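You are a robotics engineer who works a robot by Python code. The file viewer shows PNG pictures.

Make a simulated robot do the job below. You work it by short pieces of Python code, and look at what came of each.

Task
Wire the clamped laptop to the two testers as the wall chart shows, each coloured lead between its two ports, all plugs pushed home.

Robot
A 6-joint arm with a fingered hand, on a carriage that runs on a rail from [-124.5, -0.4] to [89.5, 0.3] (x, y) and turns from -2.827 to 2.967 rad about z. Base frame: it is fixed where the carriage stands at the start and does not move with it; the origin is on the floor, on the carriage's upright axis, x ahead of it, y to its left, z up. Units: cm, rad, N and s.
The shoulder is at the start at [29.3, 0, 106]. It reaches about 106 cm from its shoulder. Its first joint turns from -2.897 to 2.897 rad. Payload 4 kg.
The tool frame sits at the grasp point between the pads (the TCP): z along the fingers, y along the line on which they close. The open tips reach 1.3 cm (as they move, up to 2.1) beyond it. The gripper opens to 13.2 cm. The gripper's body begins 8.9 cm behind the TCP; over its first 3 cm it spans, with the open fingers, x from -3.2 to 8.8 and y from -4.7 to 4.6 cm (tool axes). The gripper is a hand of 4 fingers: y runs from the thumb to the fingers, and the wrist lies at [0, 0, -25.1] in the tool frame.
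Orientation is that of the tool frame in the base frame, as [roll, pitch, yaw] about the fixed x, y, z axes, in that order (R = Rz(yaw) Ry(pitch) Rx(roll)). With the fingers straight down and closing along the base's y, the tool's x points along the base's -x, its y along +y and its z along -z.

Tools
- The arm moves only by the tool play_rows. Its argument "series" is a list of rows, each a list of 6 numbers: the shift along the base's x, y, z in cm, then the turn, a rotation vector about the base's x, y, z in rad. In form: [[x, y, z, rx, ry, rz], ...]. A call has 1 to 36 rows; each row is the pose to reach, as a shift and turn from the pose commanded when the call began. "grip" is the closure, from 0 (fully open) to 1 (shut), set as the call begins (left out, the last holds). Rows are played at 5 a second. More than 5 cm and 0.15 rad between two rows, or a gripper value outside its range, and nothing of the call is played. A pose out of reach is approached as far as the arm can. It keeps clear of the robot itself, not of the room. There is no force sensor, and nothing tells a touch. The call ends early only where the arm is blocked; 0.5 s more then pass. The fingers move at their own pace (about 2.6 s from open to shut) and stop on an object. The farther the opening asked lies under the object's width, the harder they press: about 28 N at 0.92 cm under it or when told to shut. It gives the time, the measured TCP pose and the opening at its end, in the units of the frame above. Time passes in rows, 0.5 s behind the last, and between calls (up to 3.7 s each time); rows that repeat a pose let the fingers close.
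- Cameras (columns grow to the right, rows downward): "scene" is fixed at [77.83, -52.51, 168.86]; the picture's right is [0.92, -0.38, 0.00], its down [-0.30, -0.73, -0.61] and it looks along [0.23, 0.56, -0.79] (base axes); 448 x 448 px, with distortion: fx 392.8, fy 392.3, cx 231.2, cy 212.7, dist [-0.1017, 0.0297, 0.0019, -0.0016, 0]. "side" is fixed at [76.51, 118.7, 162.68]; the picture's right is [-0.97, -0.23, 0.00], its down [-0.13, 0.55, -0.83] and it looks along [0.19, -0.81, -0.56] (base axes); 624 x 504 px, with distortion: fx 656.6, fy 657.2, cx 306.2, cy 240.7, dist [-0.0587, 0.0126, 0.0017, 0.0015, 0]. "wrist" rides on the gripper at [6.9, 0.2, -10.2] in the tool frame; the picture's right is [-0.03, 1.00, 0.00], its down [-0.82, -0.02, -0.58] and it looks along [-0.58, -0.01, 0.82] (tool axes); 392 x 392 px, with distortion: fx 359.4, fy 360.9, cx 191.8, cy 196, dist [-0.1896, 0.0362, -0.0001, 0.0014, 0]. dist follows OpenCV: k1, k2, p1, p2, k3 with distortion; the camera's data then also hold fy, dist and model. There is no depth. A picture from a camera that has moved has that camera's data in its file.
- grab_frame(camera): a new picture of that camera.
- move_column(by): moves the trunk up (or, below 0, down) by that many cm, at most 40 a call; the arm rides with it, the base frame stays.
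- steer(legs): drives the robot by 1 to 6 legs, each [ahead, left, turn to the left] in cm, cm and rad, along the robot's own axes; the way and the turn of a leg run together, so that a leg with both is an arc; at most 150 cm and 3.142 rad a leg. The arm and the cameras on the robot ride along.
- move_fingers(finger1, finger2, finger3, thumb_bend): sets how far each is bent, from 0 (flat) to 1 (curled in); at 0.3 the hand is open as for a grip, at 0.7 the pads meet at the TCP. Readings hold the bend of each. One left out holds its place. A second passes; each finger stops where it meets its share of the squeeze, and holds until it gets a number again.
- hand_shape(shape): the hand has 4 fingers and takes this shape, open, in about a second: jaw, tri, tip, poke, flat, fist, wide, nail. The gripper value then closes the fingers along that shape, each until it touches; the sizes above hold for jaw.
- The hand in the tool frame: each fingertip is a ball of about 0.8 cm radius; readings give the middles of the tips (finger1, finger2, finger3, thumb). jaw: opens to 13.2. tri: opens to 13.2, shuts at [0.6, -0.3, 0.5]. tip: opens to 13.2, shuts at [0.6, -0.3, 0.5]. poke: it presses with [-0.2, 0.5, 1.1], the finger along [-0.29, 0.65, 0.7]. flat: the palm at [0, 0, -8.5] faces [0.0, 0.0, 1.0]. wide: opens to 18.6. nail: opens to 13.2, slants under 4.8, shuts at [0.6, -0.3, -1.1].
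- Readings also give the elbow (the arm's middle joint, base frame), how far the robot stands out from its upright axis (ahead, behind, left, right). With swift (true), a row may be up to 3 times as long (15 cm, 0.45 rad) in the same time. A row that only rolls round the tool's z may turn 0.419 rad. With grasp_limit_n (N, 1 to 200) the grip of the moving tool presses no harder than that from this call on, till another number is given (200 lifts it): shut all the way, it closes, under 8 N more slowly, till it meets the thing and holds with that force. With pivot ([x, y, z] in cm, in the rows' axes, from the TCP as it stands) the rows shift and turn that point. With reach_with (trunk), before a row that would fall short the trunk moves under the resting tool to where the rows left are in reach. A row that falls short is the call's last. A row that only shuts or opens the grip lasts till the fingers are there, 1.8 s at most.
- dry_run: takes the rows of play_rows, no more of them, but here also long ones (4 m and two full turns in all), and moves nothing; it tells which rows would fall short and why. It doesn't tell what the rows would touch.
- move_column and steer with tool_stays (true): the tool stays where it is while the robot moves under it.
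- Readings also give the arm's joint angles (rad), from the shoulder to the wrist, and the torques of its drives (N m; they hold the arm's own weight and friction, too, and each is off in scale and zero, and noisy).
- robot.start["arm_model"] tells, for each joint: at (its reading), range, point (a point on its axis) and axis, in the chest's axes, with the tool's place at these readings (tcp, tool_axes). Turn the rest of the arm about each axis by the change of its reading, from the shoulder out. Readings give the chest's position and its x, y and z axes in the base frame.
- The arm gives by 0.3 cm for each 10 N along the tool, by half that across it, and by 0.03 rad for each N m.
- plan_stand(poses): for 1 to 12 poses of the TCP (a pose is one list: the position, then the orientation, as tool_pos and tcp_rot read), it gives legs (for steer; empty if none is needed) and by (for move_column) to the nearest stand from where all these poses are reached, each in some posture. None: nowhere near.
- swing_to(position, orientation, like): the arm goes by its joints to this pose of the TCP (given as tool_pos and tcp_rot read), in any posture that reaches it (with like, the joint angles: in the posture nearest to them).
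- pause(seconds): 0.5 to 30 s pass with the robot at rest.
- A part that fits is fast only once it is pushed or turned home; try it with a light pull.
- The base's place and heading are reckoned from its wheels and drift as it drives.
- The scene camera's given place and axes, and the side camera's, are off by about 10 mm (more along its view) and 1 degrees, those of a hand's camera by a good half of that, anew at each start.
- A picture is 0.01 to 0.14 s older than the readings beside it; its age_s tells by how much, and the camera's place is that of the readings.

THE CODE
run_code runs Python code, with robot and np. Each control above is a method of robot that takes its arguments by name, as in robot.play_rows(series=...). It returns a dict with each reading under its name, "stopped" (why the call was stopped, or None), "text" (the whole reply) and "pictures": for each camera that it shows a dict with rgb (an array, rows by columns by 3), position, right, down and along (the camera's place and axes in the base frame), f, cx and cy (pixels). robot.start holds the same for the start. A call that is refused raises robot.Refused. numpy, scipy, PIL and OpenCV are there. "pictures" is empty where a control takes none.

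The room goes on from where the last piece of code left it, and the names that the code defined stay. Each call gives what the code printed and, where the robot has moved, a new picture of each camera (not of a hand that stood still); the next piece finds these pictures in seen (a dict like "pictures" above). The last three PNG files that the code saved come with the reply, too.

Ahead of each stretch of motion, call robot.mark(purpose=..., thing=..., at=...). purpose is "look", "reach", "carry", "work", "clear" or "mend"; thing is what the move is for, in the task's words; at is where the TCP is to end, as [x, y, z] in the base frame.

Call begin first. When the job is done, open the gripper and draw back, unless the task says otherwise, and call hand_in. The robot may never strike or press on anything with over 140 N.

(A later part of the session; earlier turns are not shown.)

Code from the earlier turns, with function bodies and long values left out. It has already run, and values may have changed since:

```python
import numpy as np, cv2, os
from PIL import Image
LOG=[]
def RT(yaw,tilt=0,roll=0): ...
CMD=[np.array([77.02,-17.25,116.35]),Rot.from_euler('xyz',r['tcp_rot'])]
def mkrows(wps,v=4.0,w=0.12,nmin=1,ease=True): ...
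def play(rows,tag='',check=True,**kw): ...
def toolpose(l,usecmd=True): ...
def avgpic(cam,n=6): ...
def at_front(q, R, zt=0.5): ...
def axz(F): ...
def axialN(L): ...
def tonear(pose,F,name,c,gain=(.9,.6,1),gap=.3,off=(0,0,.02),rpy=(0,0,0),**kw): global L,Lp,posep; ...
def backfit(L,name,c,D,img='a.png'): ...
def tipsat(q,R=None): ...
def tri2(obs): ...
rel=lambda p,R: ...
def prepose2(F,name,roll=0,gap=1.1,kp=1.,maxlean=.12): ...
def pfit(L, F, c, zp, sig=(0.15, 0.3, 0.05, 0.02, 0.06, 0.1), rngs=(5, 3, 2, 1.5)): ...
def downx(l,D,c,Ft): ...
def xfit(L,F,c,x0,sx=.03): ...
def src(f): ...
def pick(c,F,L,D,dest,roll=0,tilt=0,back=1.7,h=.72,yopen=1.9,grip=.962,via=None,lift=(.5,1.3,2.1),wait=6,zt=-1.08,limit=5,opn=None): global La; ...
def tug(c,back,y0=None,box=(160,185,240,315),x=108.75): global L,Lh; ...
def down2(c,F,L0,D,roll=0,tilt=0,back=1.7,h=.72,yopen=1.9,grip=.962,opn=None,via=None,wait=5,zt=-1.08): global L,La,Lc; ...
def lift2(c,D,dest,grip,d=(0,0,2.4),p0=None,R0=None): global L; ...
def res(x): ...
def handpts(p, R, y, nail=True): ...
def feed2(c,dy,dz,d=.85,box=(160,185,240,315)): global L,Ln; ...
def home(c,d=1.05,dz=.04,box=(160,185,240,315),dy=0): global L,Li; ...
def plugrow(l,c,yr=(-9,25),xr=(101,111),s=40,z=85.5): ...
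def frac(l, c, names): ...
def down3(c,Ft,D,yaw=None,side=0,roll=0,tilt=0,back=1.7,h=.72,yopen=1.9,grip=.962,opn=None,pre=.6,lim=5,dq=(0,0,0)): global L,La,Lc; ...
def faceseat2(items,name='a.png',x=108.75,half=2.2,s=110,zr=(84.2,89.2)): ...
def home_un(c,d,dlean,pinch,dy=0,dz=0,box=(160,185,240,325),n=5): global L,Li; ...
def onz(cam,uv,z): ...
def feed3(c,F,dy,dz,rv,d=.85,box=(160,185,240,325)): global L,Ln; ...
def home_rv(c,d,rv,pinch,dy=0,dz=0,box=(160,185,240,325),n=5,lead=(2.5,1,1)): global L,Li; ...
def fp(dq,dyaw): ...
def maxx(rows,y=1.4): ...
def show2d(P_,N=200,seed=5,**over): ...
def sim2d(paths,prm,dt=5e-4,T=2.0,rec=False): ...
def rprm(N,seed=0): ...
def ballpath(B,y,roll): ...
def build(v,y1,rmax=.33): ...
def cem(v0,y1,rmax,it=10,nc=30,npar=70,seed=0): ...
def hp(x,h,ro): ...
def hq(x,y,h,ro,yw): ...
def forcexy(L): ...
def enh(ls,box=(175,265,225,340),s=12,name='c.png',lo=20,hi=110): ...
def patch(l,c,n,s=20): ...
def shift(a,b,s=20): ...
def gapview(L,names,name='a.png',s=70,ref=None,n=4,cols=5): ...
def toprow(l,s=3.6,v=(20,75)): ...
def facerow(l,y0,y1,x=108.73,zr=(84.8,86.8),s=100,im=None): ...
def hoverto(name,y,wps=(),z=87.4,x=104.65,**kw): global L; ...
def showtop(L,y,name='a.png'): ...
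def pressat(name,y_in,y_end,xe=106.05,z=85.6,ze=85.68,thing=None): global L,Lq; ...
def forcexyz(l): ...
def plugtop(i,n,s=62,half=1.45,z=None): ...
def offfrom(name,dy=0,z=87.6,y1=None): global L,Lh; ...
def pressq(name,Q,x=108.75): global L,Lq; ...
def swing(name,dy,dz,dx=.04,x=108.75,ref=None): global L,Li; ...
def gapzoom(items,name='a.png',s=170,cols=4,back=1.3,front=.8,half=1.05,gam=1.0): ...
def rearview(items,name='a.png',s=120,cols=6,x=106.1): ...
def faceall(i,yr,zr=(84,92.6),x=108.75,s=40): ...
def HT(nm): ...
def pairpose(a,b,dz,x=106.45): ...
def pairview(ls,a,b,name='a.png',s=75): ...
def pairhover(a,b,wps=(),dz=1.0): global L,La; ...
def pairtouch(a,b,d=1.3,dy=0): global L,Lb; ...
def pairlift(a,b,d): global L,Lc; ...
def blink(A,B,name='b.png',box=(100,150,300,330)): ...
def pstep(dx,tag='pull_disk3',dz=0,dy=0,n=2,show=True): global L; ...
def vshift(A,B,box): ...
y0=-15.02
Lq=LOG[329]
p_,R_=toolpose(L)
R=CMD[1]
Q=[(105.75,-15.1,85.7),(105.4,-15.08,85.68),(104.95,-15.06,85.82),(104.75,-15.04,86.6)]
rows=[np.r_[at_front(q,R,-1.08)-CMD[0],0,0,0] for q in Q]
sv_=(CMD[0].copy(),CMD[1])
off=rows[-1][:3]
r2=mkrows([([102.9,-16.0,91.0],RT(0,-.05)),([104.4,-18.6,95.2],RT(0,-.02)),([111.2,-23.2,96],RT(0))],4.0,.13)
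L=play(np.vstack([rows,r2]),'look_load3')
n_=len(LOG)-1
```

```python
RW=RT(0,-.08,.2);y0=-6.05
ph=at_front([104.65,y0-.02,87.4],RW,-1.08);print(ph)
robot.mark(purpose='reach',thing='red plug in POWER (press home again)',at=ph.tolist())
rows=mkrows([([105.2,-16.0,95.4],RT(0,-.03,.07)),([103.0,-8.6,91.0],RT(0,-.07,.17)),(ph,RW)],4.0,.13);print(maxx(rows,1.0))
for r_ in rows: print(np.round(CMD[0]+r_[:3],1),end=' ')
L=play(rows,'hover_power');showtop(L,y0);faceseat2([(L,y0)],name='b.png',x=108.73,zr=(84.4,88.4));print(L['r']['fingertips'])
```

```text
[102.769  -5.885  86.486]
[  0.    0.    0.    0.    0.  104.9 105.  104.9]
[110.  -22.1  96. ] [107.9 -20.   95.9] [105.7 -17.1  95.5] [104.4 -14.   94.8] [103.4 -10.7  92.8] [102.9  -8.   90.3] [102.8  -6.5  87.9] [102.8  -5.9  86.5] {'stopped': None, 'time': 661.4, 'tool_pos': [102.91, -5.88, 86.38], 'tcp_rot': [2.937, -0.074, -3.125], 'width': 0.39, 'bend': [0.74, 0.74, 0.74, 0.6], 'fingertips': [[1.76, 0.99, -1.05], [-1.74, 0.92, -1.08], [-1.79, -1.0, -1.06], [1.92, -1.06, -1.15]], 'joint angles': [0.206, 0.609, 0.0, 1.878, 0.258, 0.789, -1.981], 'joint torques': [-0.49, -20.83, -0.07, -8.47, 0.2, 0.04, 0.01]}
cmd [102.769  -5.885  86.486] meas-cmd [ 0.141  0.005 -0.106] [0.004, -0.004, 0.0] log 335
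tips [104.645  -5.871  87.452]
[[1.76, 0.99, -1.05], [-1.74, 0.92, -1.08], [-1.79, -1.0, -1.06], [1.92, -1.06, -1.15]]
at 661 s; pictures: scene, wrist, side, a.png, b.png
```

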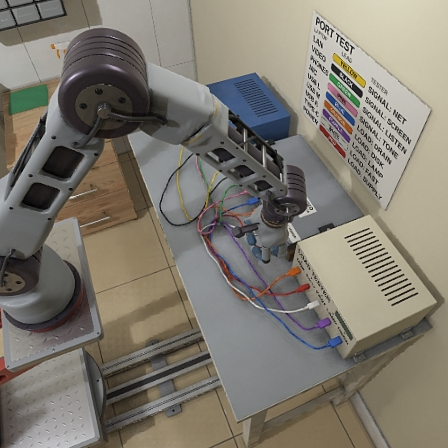

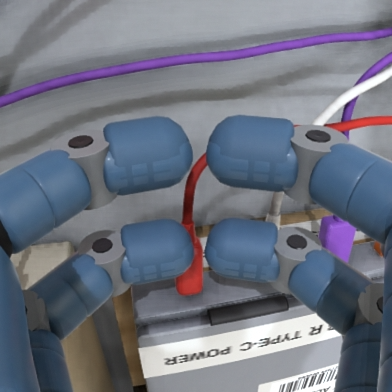

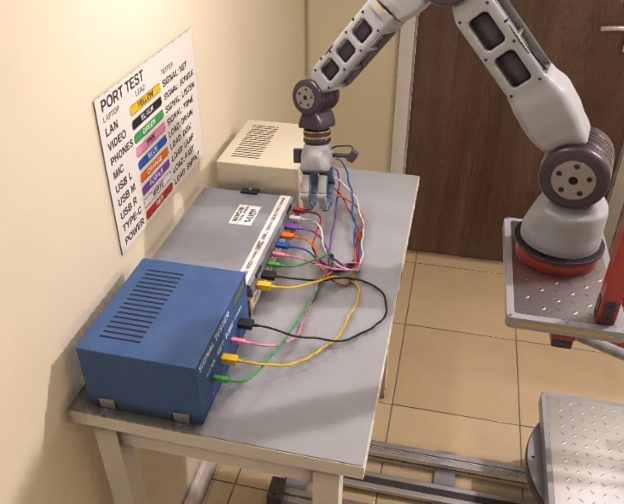

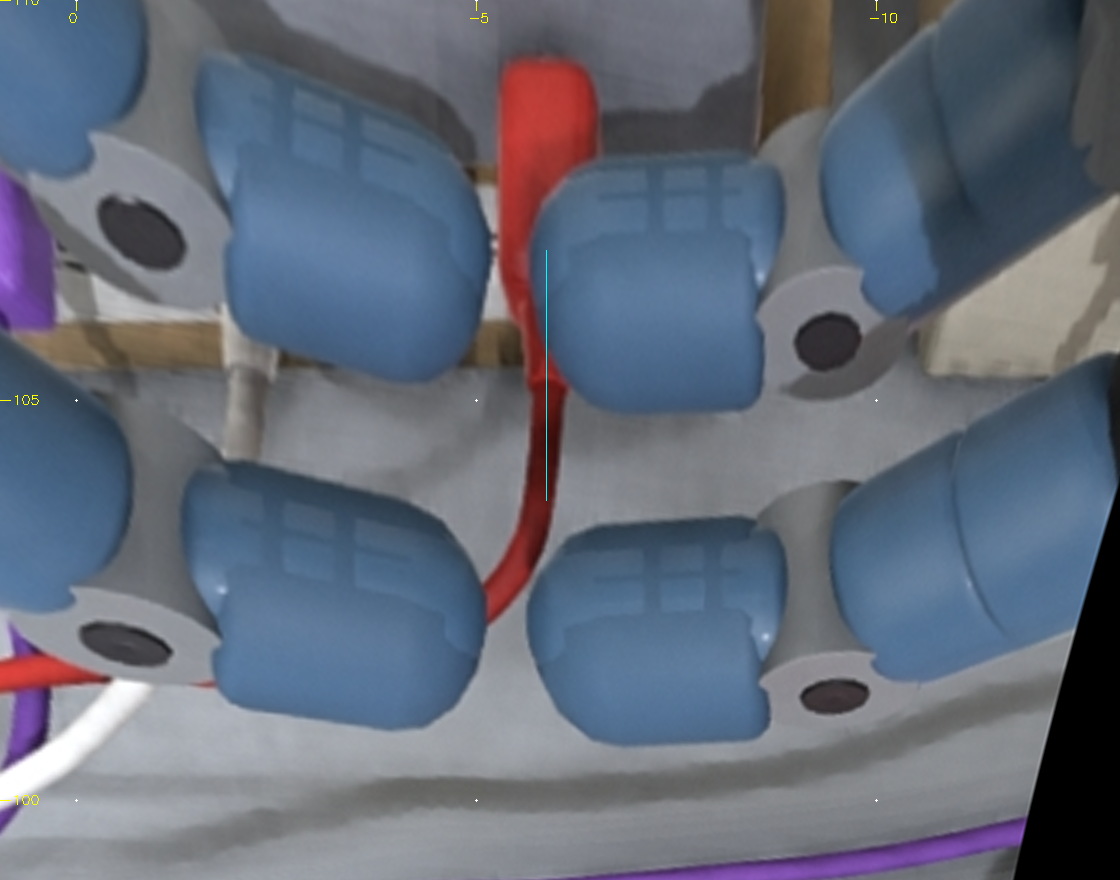

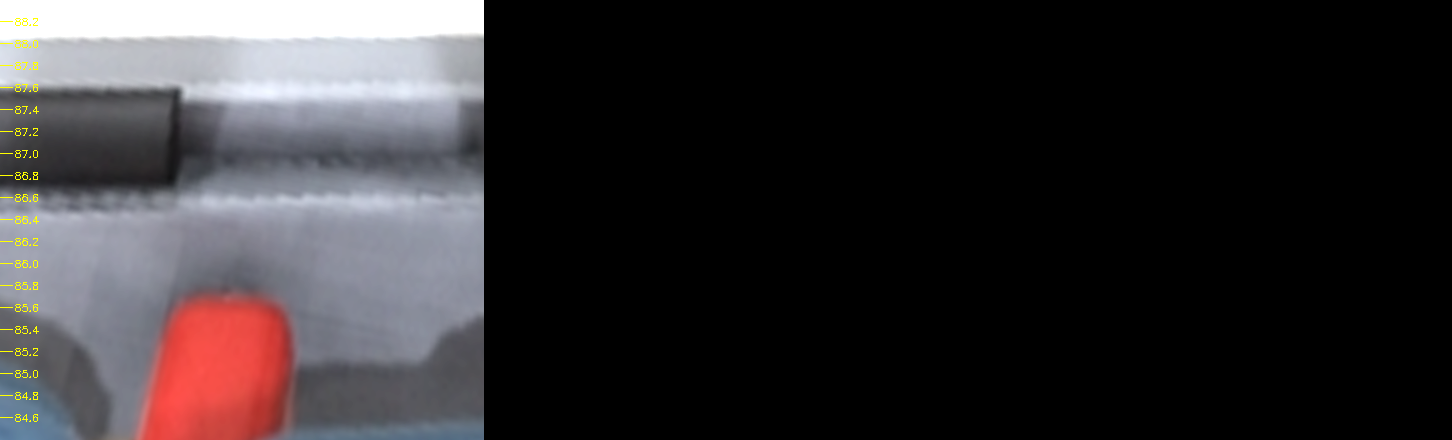

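```python
pressq('POWER',[(104.65,-6.14,86.4),(104.75,-6.14,85.55),(105.1,-6.14,85.35),(105.45,-6.16,85.38),(105.8,-6.22,85.55),(106.15,-6.27,85.72)],x=108.73);print(L['r']['fingertips'])
```

```text
{'stopped': None, 'time': 663.1, 'tool_pos': [103.77, -5.96, 84.71], 'tcp_rot': [2.936, -0.079, -3.125], 'width': 0.39, 'bend': [0.74, 0.73, 0.73, 0.6], 'fingertips': [[1.76, 0.99, -1.05], [-1.73, 1.08, -0.95], [-1.76, -1.1, -1.03], [1.92, -1.06, -1.15]], 'joint angles': [0.204, 0.66, 0.0, 1.843, 0.262, 0.778, -1.984], 'joint torques': [-1.5, -24.36, -0.3, -20.35, 0.98, -2.72, -0.07]}
cmd [104.269  -6.085  84.806] meas-cmd [-0.499  0.125 -0.096] [0.005, 0.001, 0.0] log 336
[11.   0.7] [105.602  -6.099  85.6  ]
tips [105.602  -6.099  85.6  ]
[[1.76, 0.99, -1.05], [-1.73, 1.08, -0.95], [-1.76, -1.1, -1.03], [1.92, -1.06, -1.15]]
at 663 s; pictures: scene, wrist, side, b.png, a.png
```

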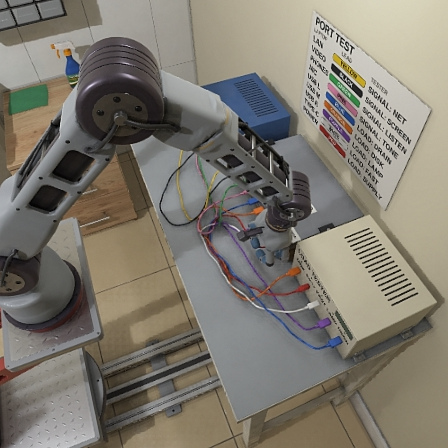

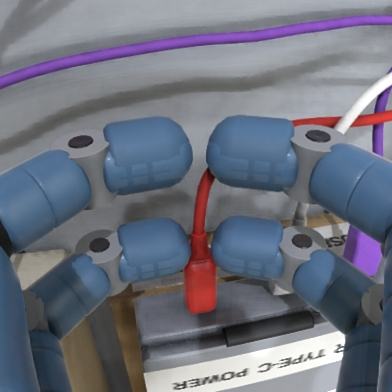

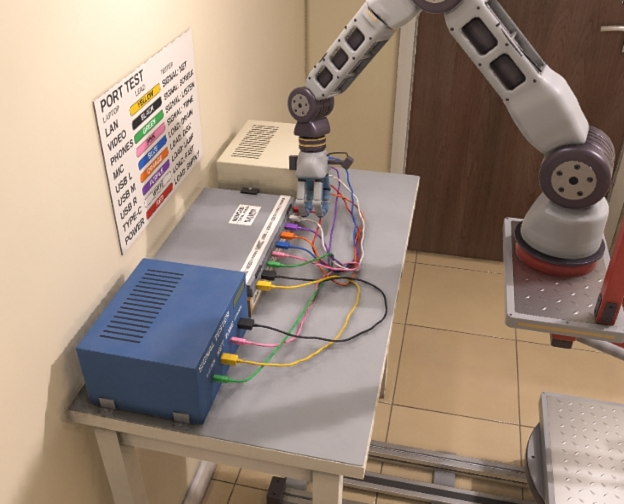

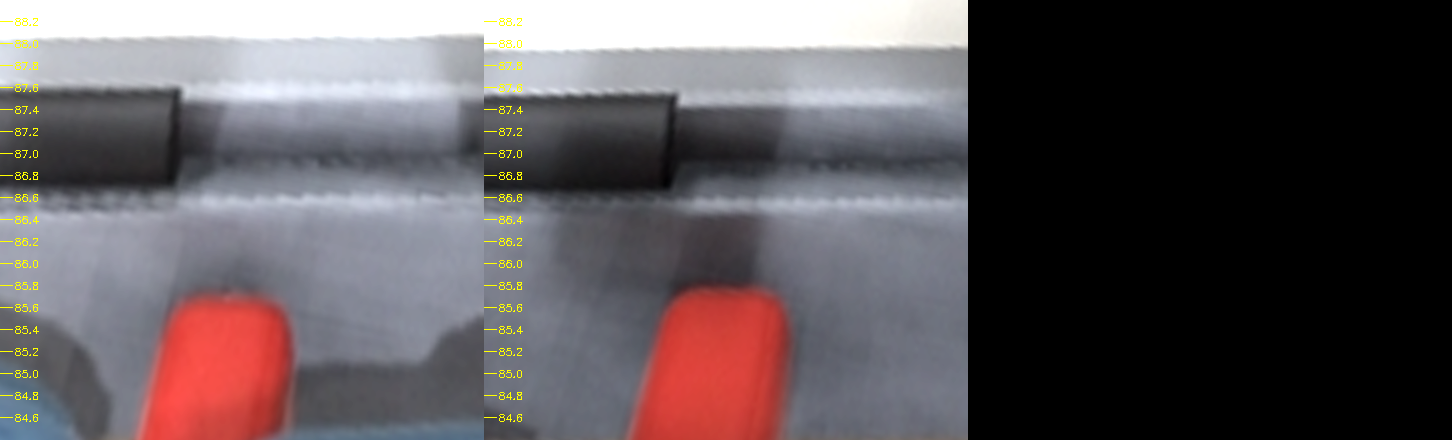

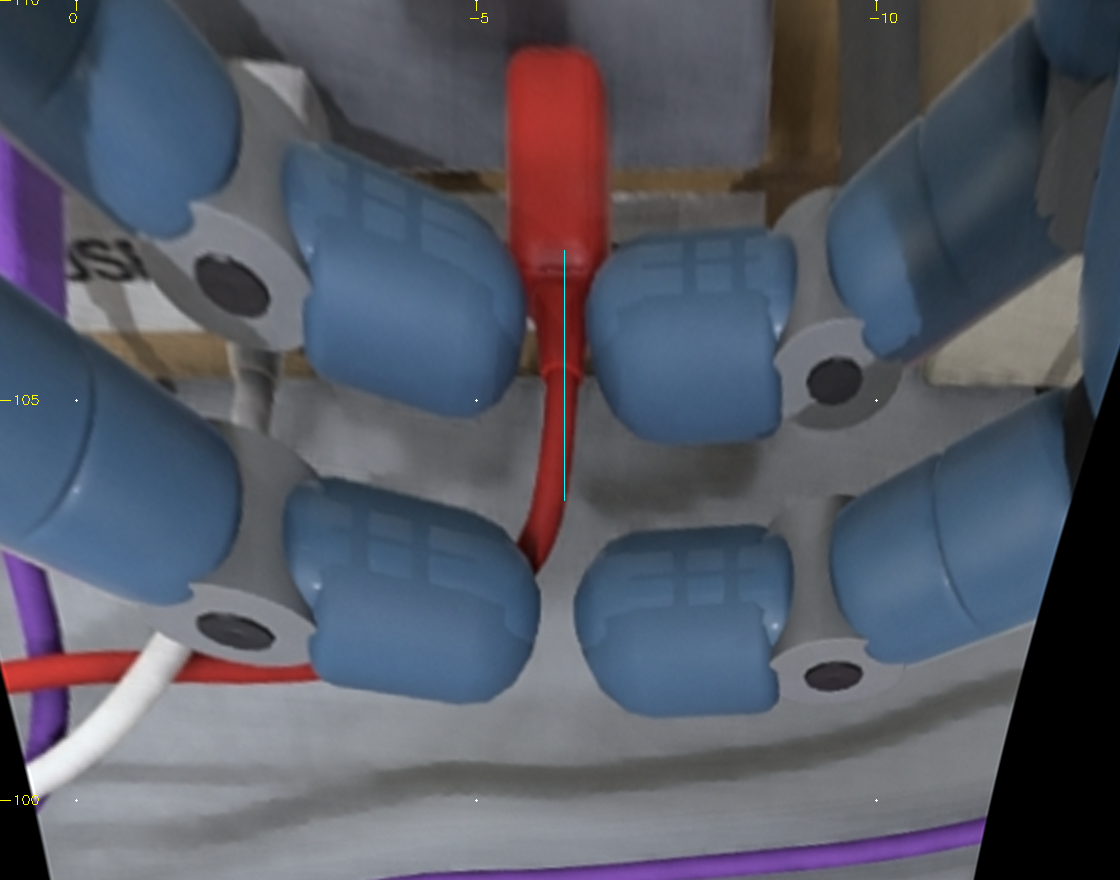

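```python
Lh=L;R=CMD[1]
Q=[(105.78,-6.22,85.7),(105.4,-6.18,85.68),(104.95,-6.17,85.82),(104.75,-6.25,86.5),(104.66,-6.3,87.4)]
robot.mark(purpose='clear',thing='red plug in POWER',at=at_front(Q[-1],R,-1.08).tolist())
L=play([np.r_[at_front(q,R,-1.08)-CMD[0],0,0,0] for q in Q],'off_power')
faceseat2([(Lq,y0),(Lh,y0),(L,y0)],name='b.png',x=108.73,zr=(84.4,88.4));showtop(L,y0)
```

```text
{'stopped': None, 'time': 664.6, 'tool_pos': [102.75, -6.04, 86.56], 'tcp_rot': [2.937, -0.071, -3.124], 'width': 0.36, 'bend': [0.74, 0.74, 0.74, 0.6], 'fingertips': [[1.76, 0.99, -1.05], [-1.83, 0.81, -1.15], [-1.84, -1.0, -1.1], [1.92, -1.06, -1.15]], 'joint angles': [0.209, 0.609, 0.0, 1.878, 0.258, 0.787, -1.984], 'joint torques': [-0.22, -19.96, -0.23, -9.45, 0.08, 0.15, -0.03]}
cmd [102.779  -6.115  86.486] meas-cmd [-0.029  0.075  0.074] [0.004, -0.007, 0.001] log 337
tips [104.619  -6.174  87.424]
at 665 s; pictures: scene, wrist, side, b.png, a.png
```

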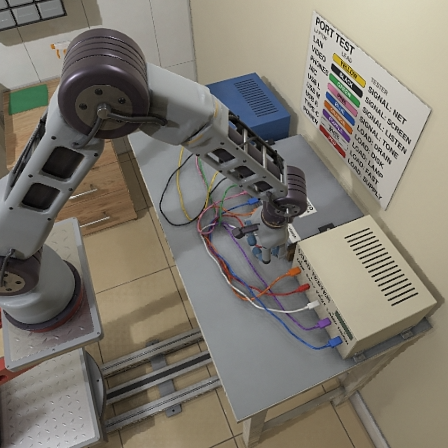

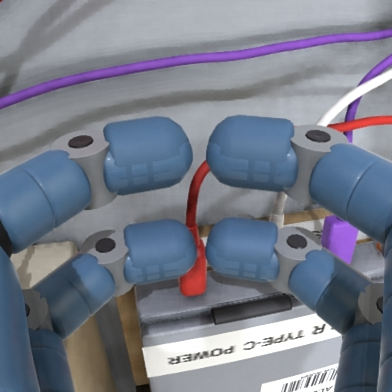

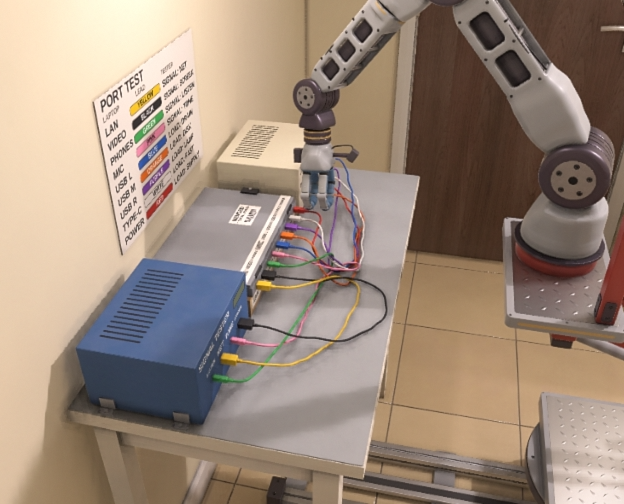

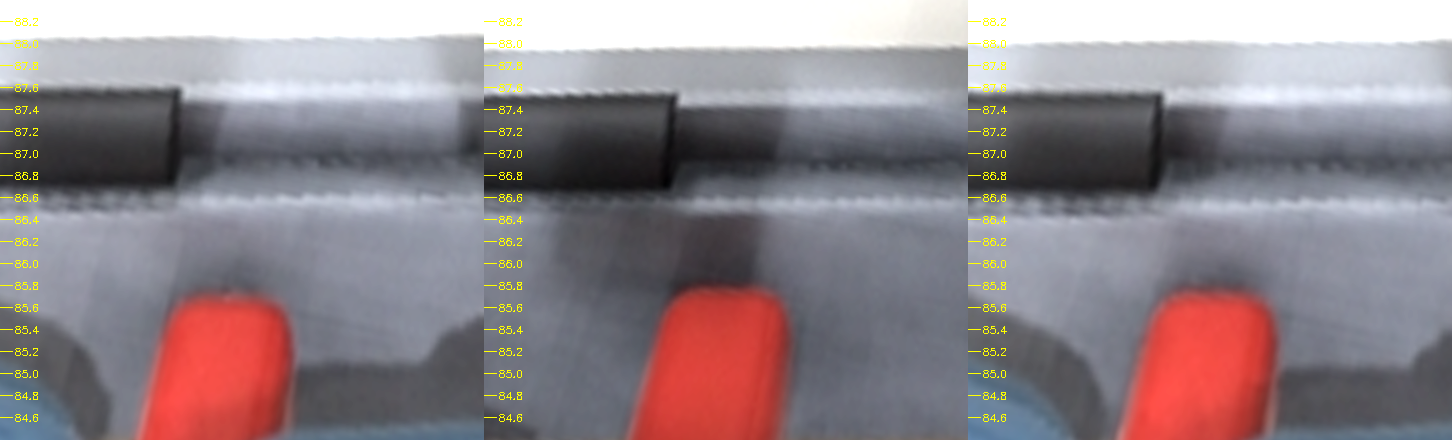

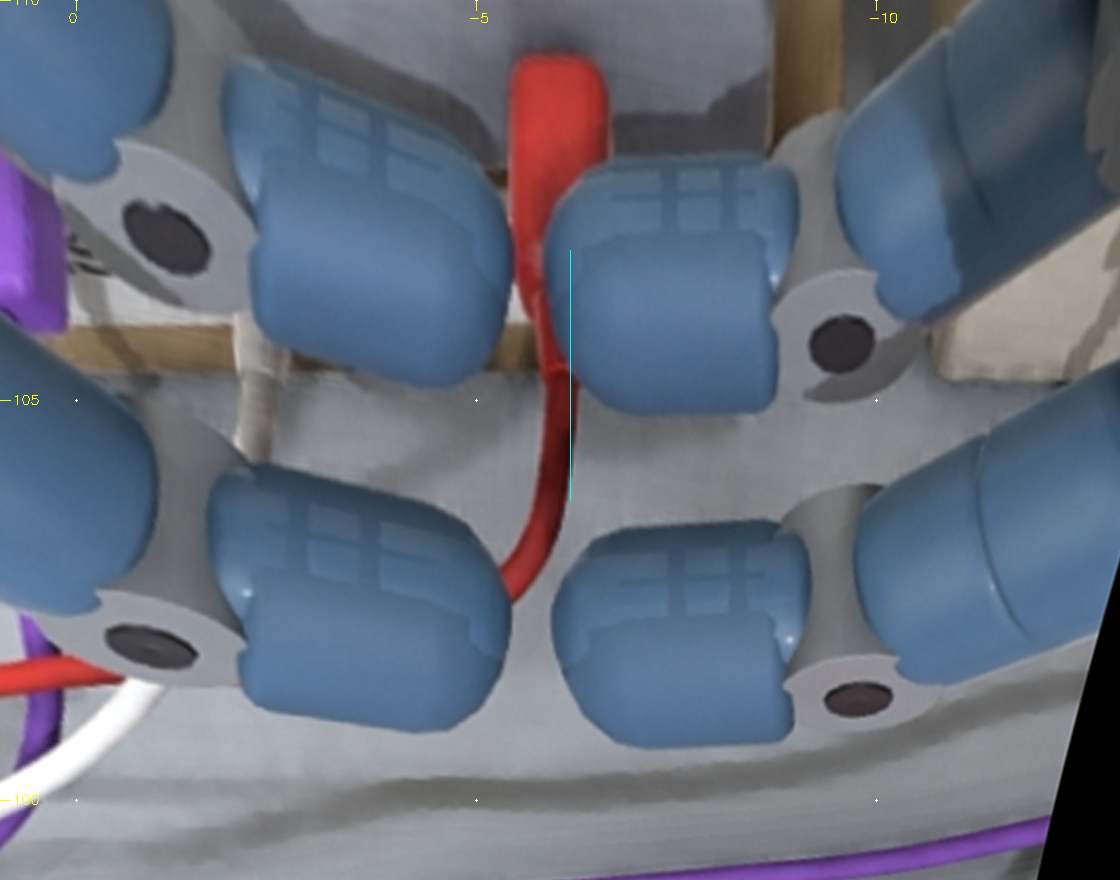

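```python
faceseat2([(128,38.6),(260,43.2),(270,47.8),(130,38.6),(262,43.2),(273,47.8),(276,34.0),(277,34.0),(275,34.0)],name='a.png',x=108.67,zr=(84.6,88.0))
faceseat2([(106,11.95),(117,15.55),(159,19.15),(108,11.95),(119,15.55),(162,19.15),(242,22.75),(244,22.75),(88,-2.45)],name='b.png',x=108.73,zr=(84.6,87.6))
a=LOG[283]['p']['side']['rgb'];b=avgpic('side',4)
f_=lambda im:cv2.resize(np.clip(im,0,255).astype(np.uint8)[215:400,195:345],None,fx=4.5,fy=4.5,interpolation=cv2.INTER_CUBIC)
Image.fromarray(np.hstack([f_(a),f_(b)])).save('c.png')
```

```text
at 665 s; pictures: a.png, b.png, c.png
```

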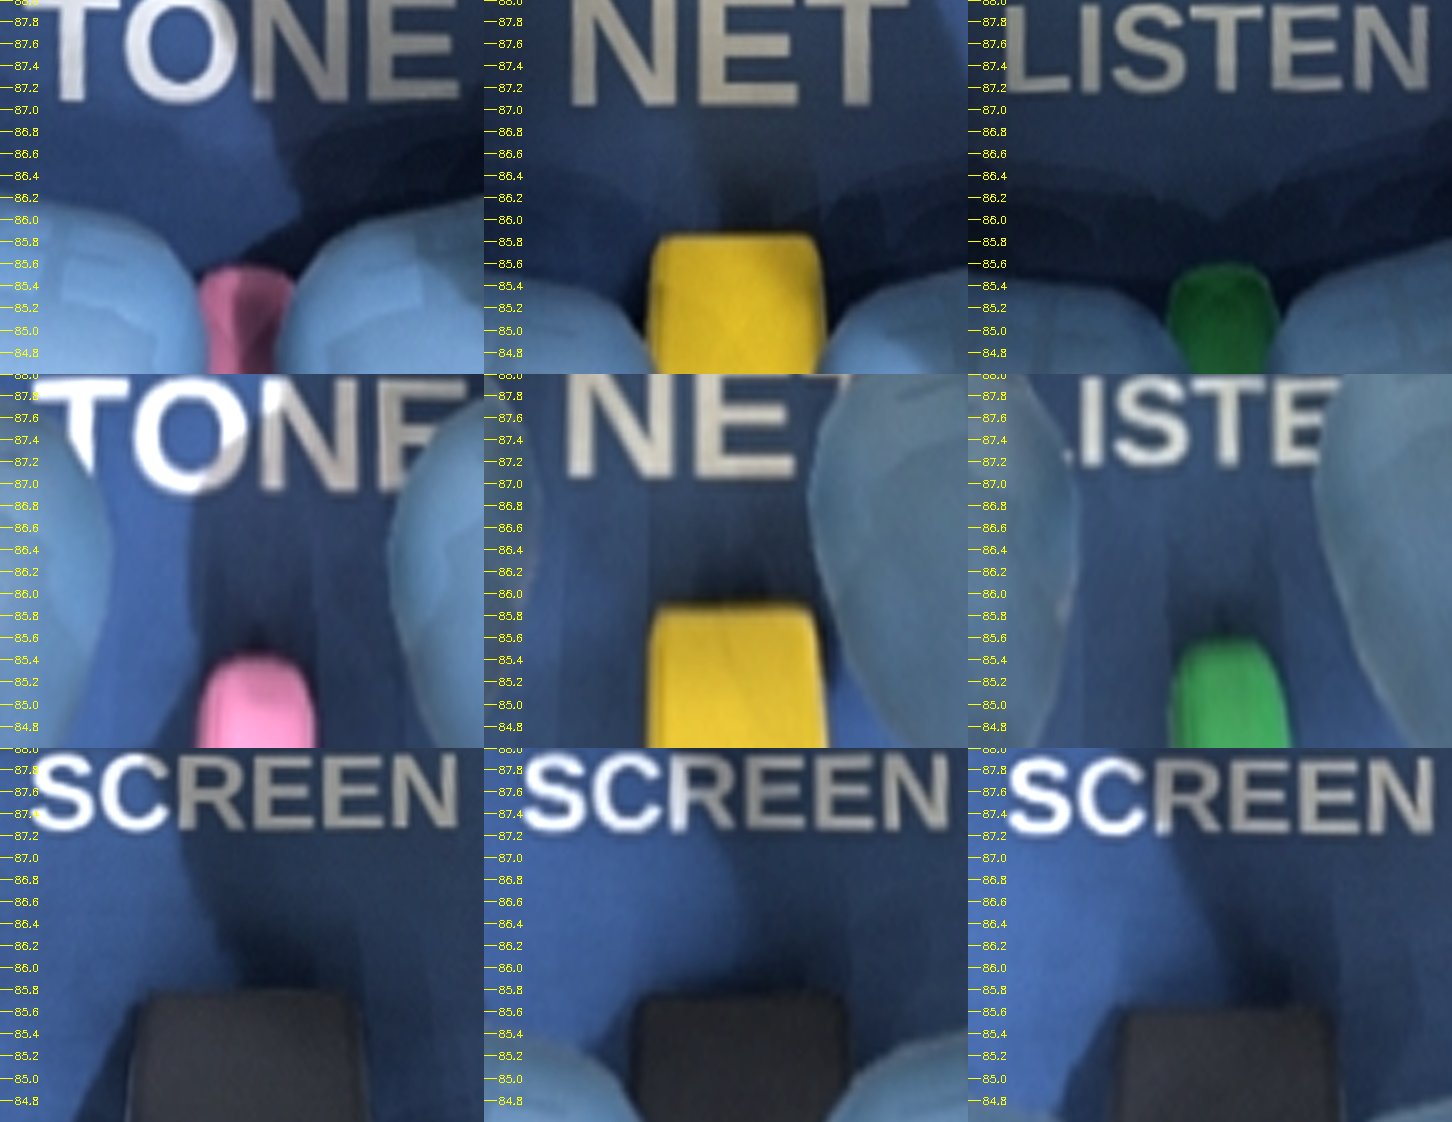

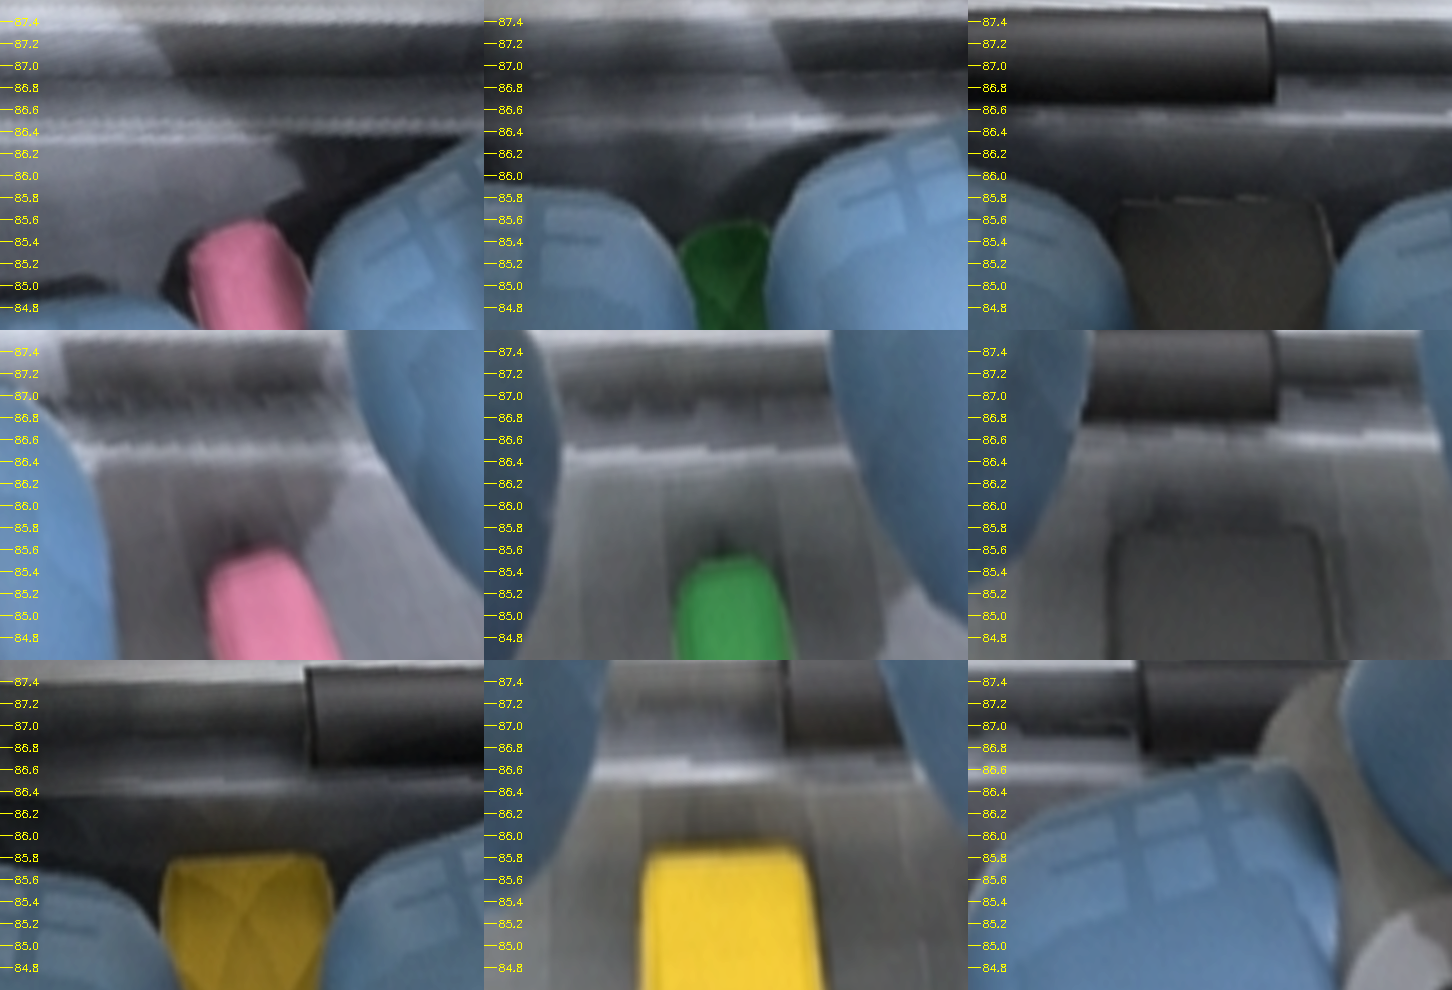

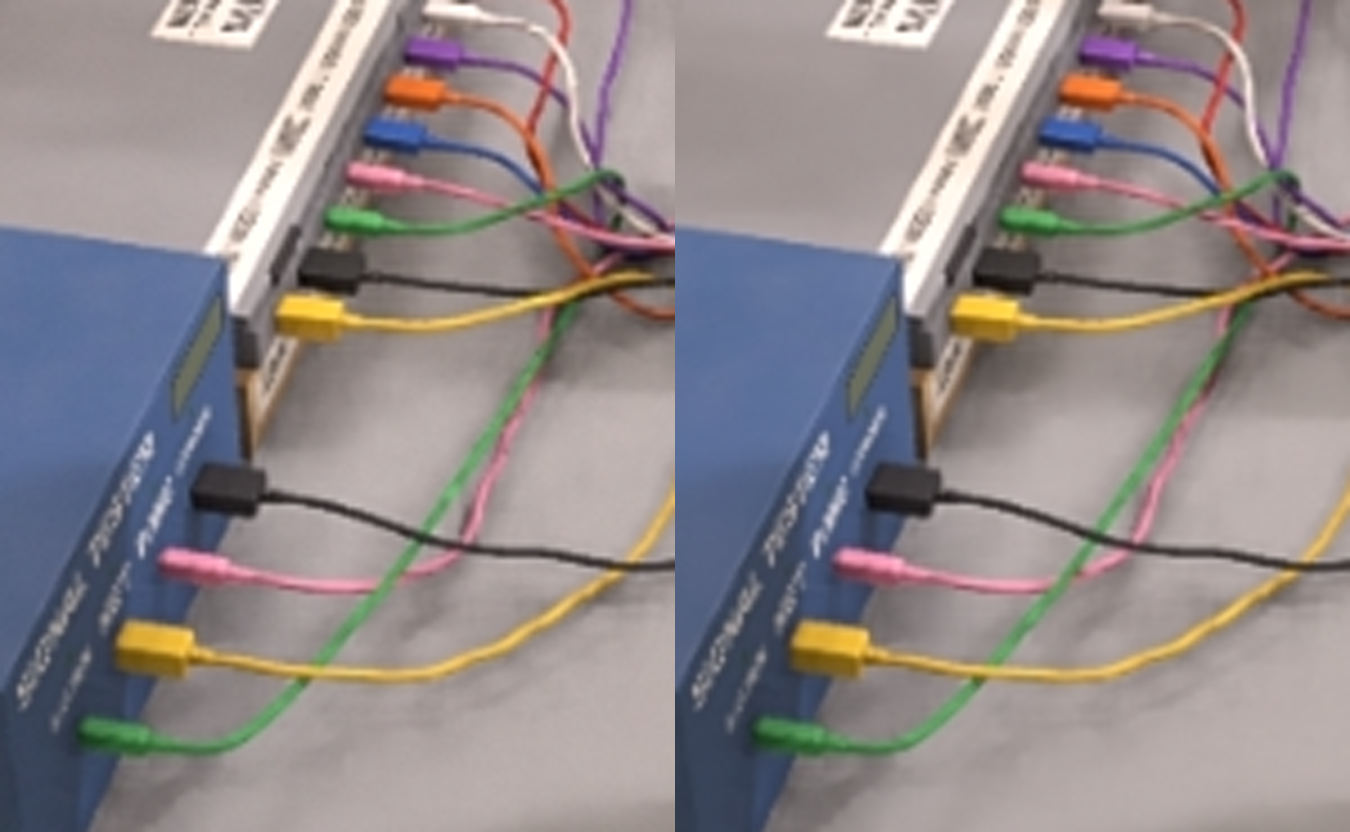

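```python
pe=[90,-4,103]
robot.mark(purpose='clear',thing='laptop, testers and leads',at=pe)
rows=mkrows([([101.9,-5.9,91.5],RT(0,-.06,.12)),([97,-5,98.5],RT(0,-.02,.03)),(pe,RT(0))],3.0,.12)
L=play(rows,'final',grip=0.0)
a=avgpic('side',4);b=avgpic('scene',4)
Image.fromarray(cv2.resize(np.clip(a,0,255).astype(np.uint8)[50:440,70:440],None,fx=3,fy=3,interpolation=cv2.INTER_CUBIC)).save('a.png')
Image.fromarray(cv2.resize(np.clip(b,0,255).astype(np.uint8)[0:400,150:448],None,fx=3,fy=3,interpolation=cv2.INTER_CUBIC)).save('b.png')
```

```text
{'stopped': None, 'time': 667.0, 'tool_pos': [89.99, -3.9, 103.04], 'tcp_rot': [3.137, 0.002, -3.138], 'width': 13.2, 'bend': [0.3, 0.3, 0.3, 0.3], 'fingertips': [[1.85, 7.4, 0.47], [-1.82, 7.35, 0.54], [-1.78, -7.39, 0.5], [1.93, -7.36, 0.49]], 'joint angles': [0.112, 0.044, 0.0, 2.192, 0.005, 0.904, -1.689], 'joint torques': [0.01, -9.6, -0.27, -11.79, 0.14, 0.04, -0.02]}
cmd [ 90.  -4. 103.] meas-cmd [-0.01  0.1   0.04] [0.005, -0.002, 0.004] log 338
at 667 s; pictures: scene, wrist, side, a.png, b.png
```

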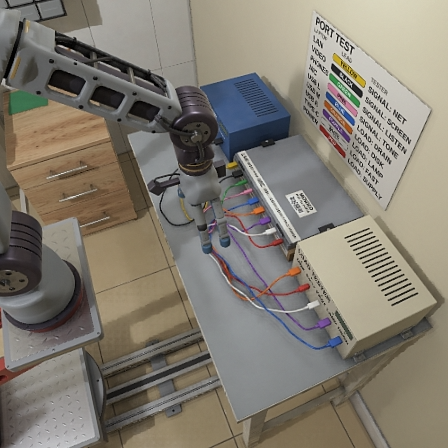

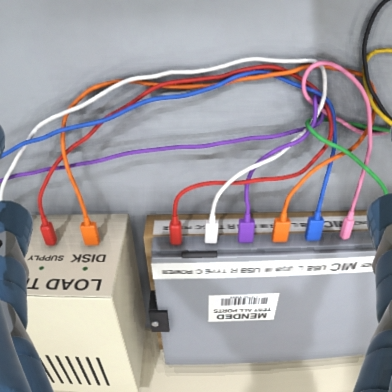

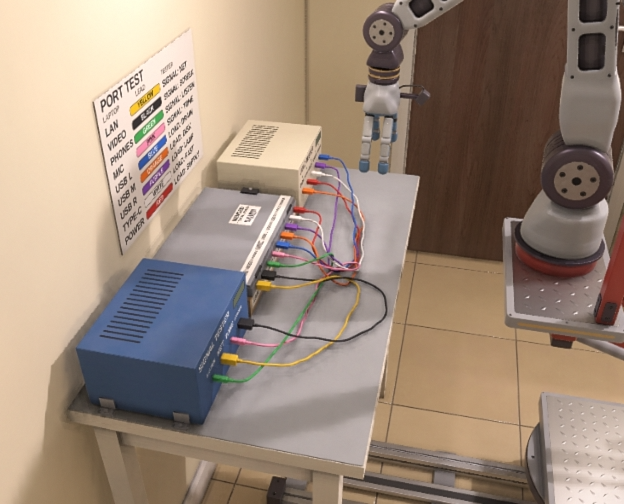

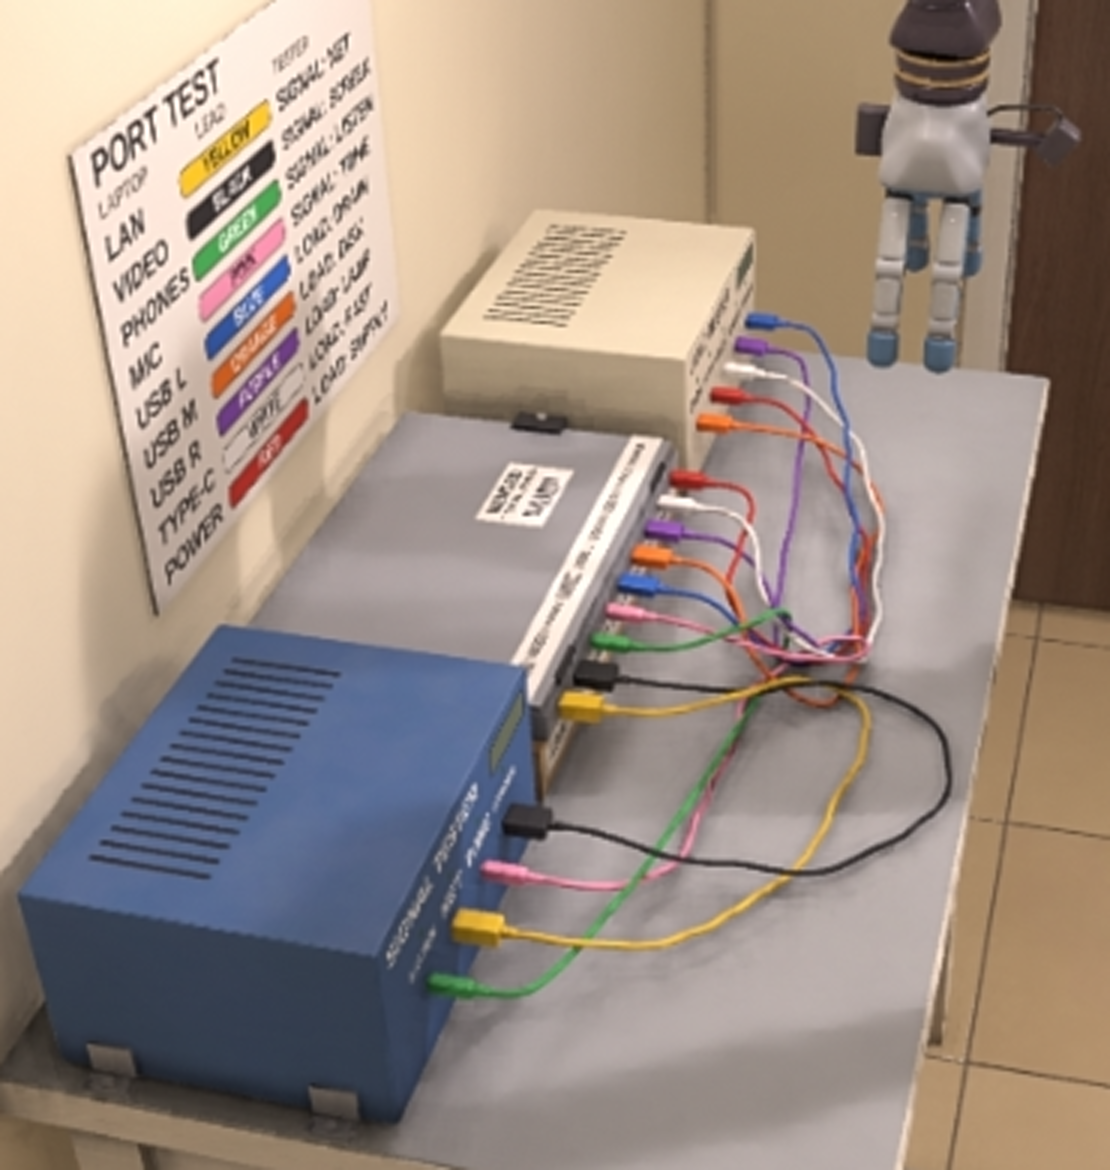

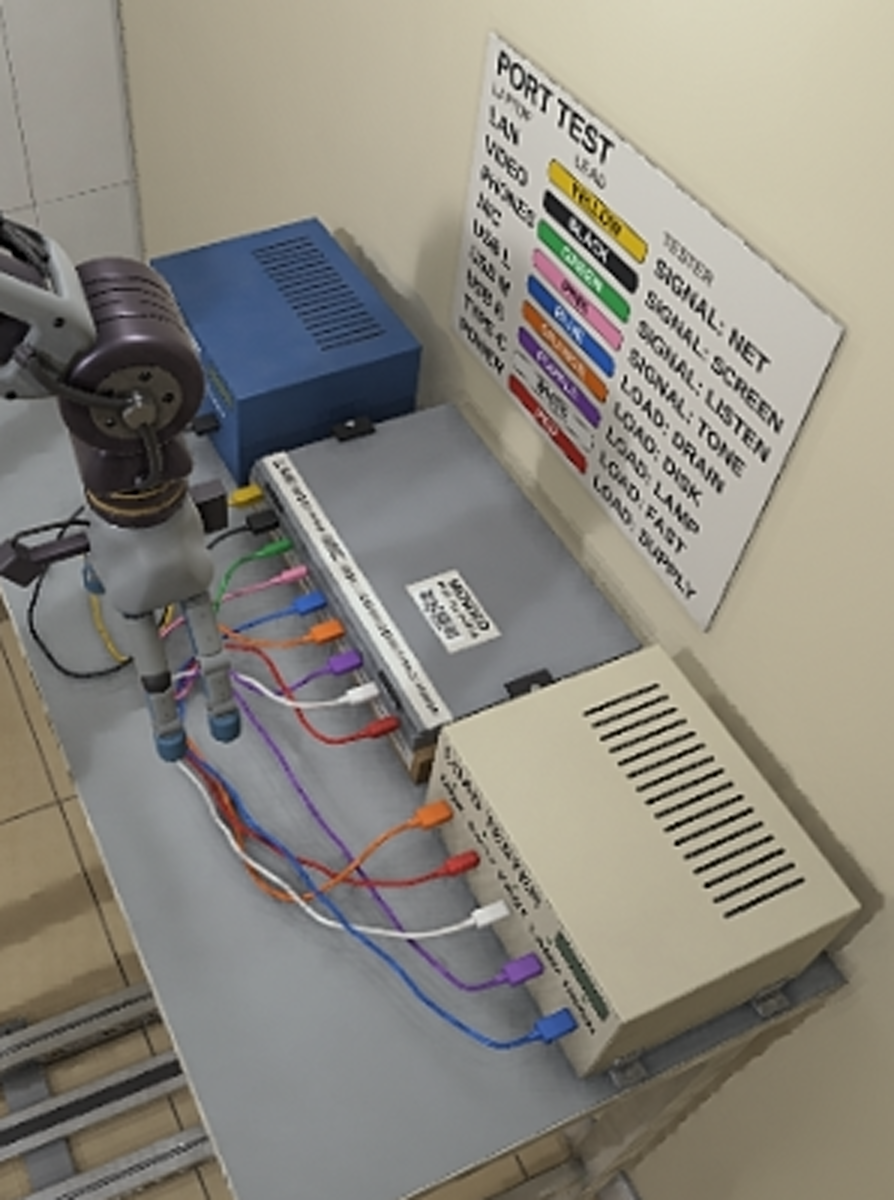

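Request:
hand_in()

```text
Handed in.
```

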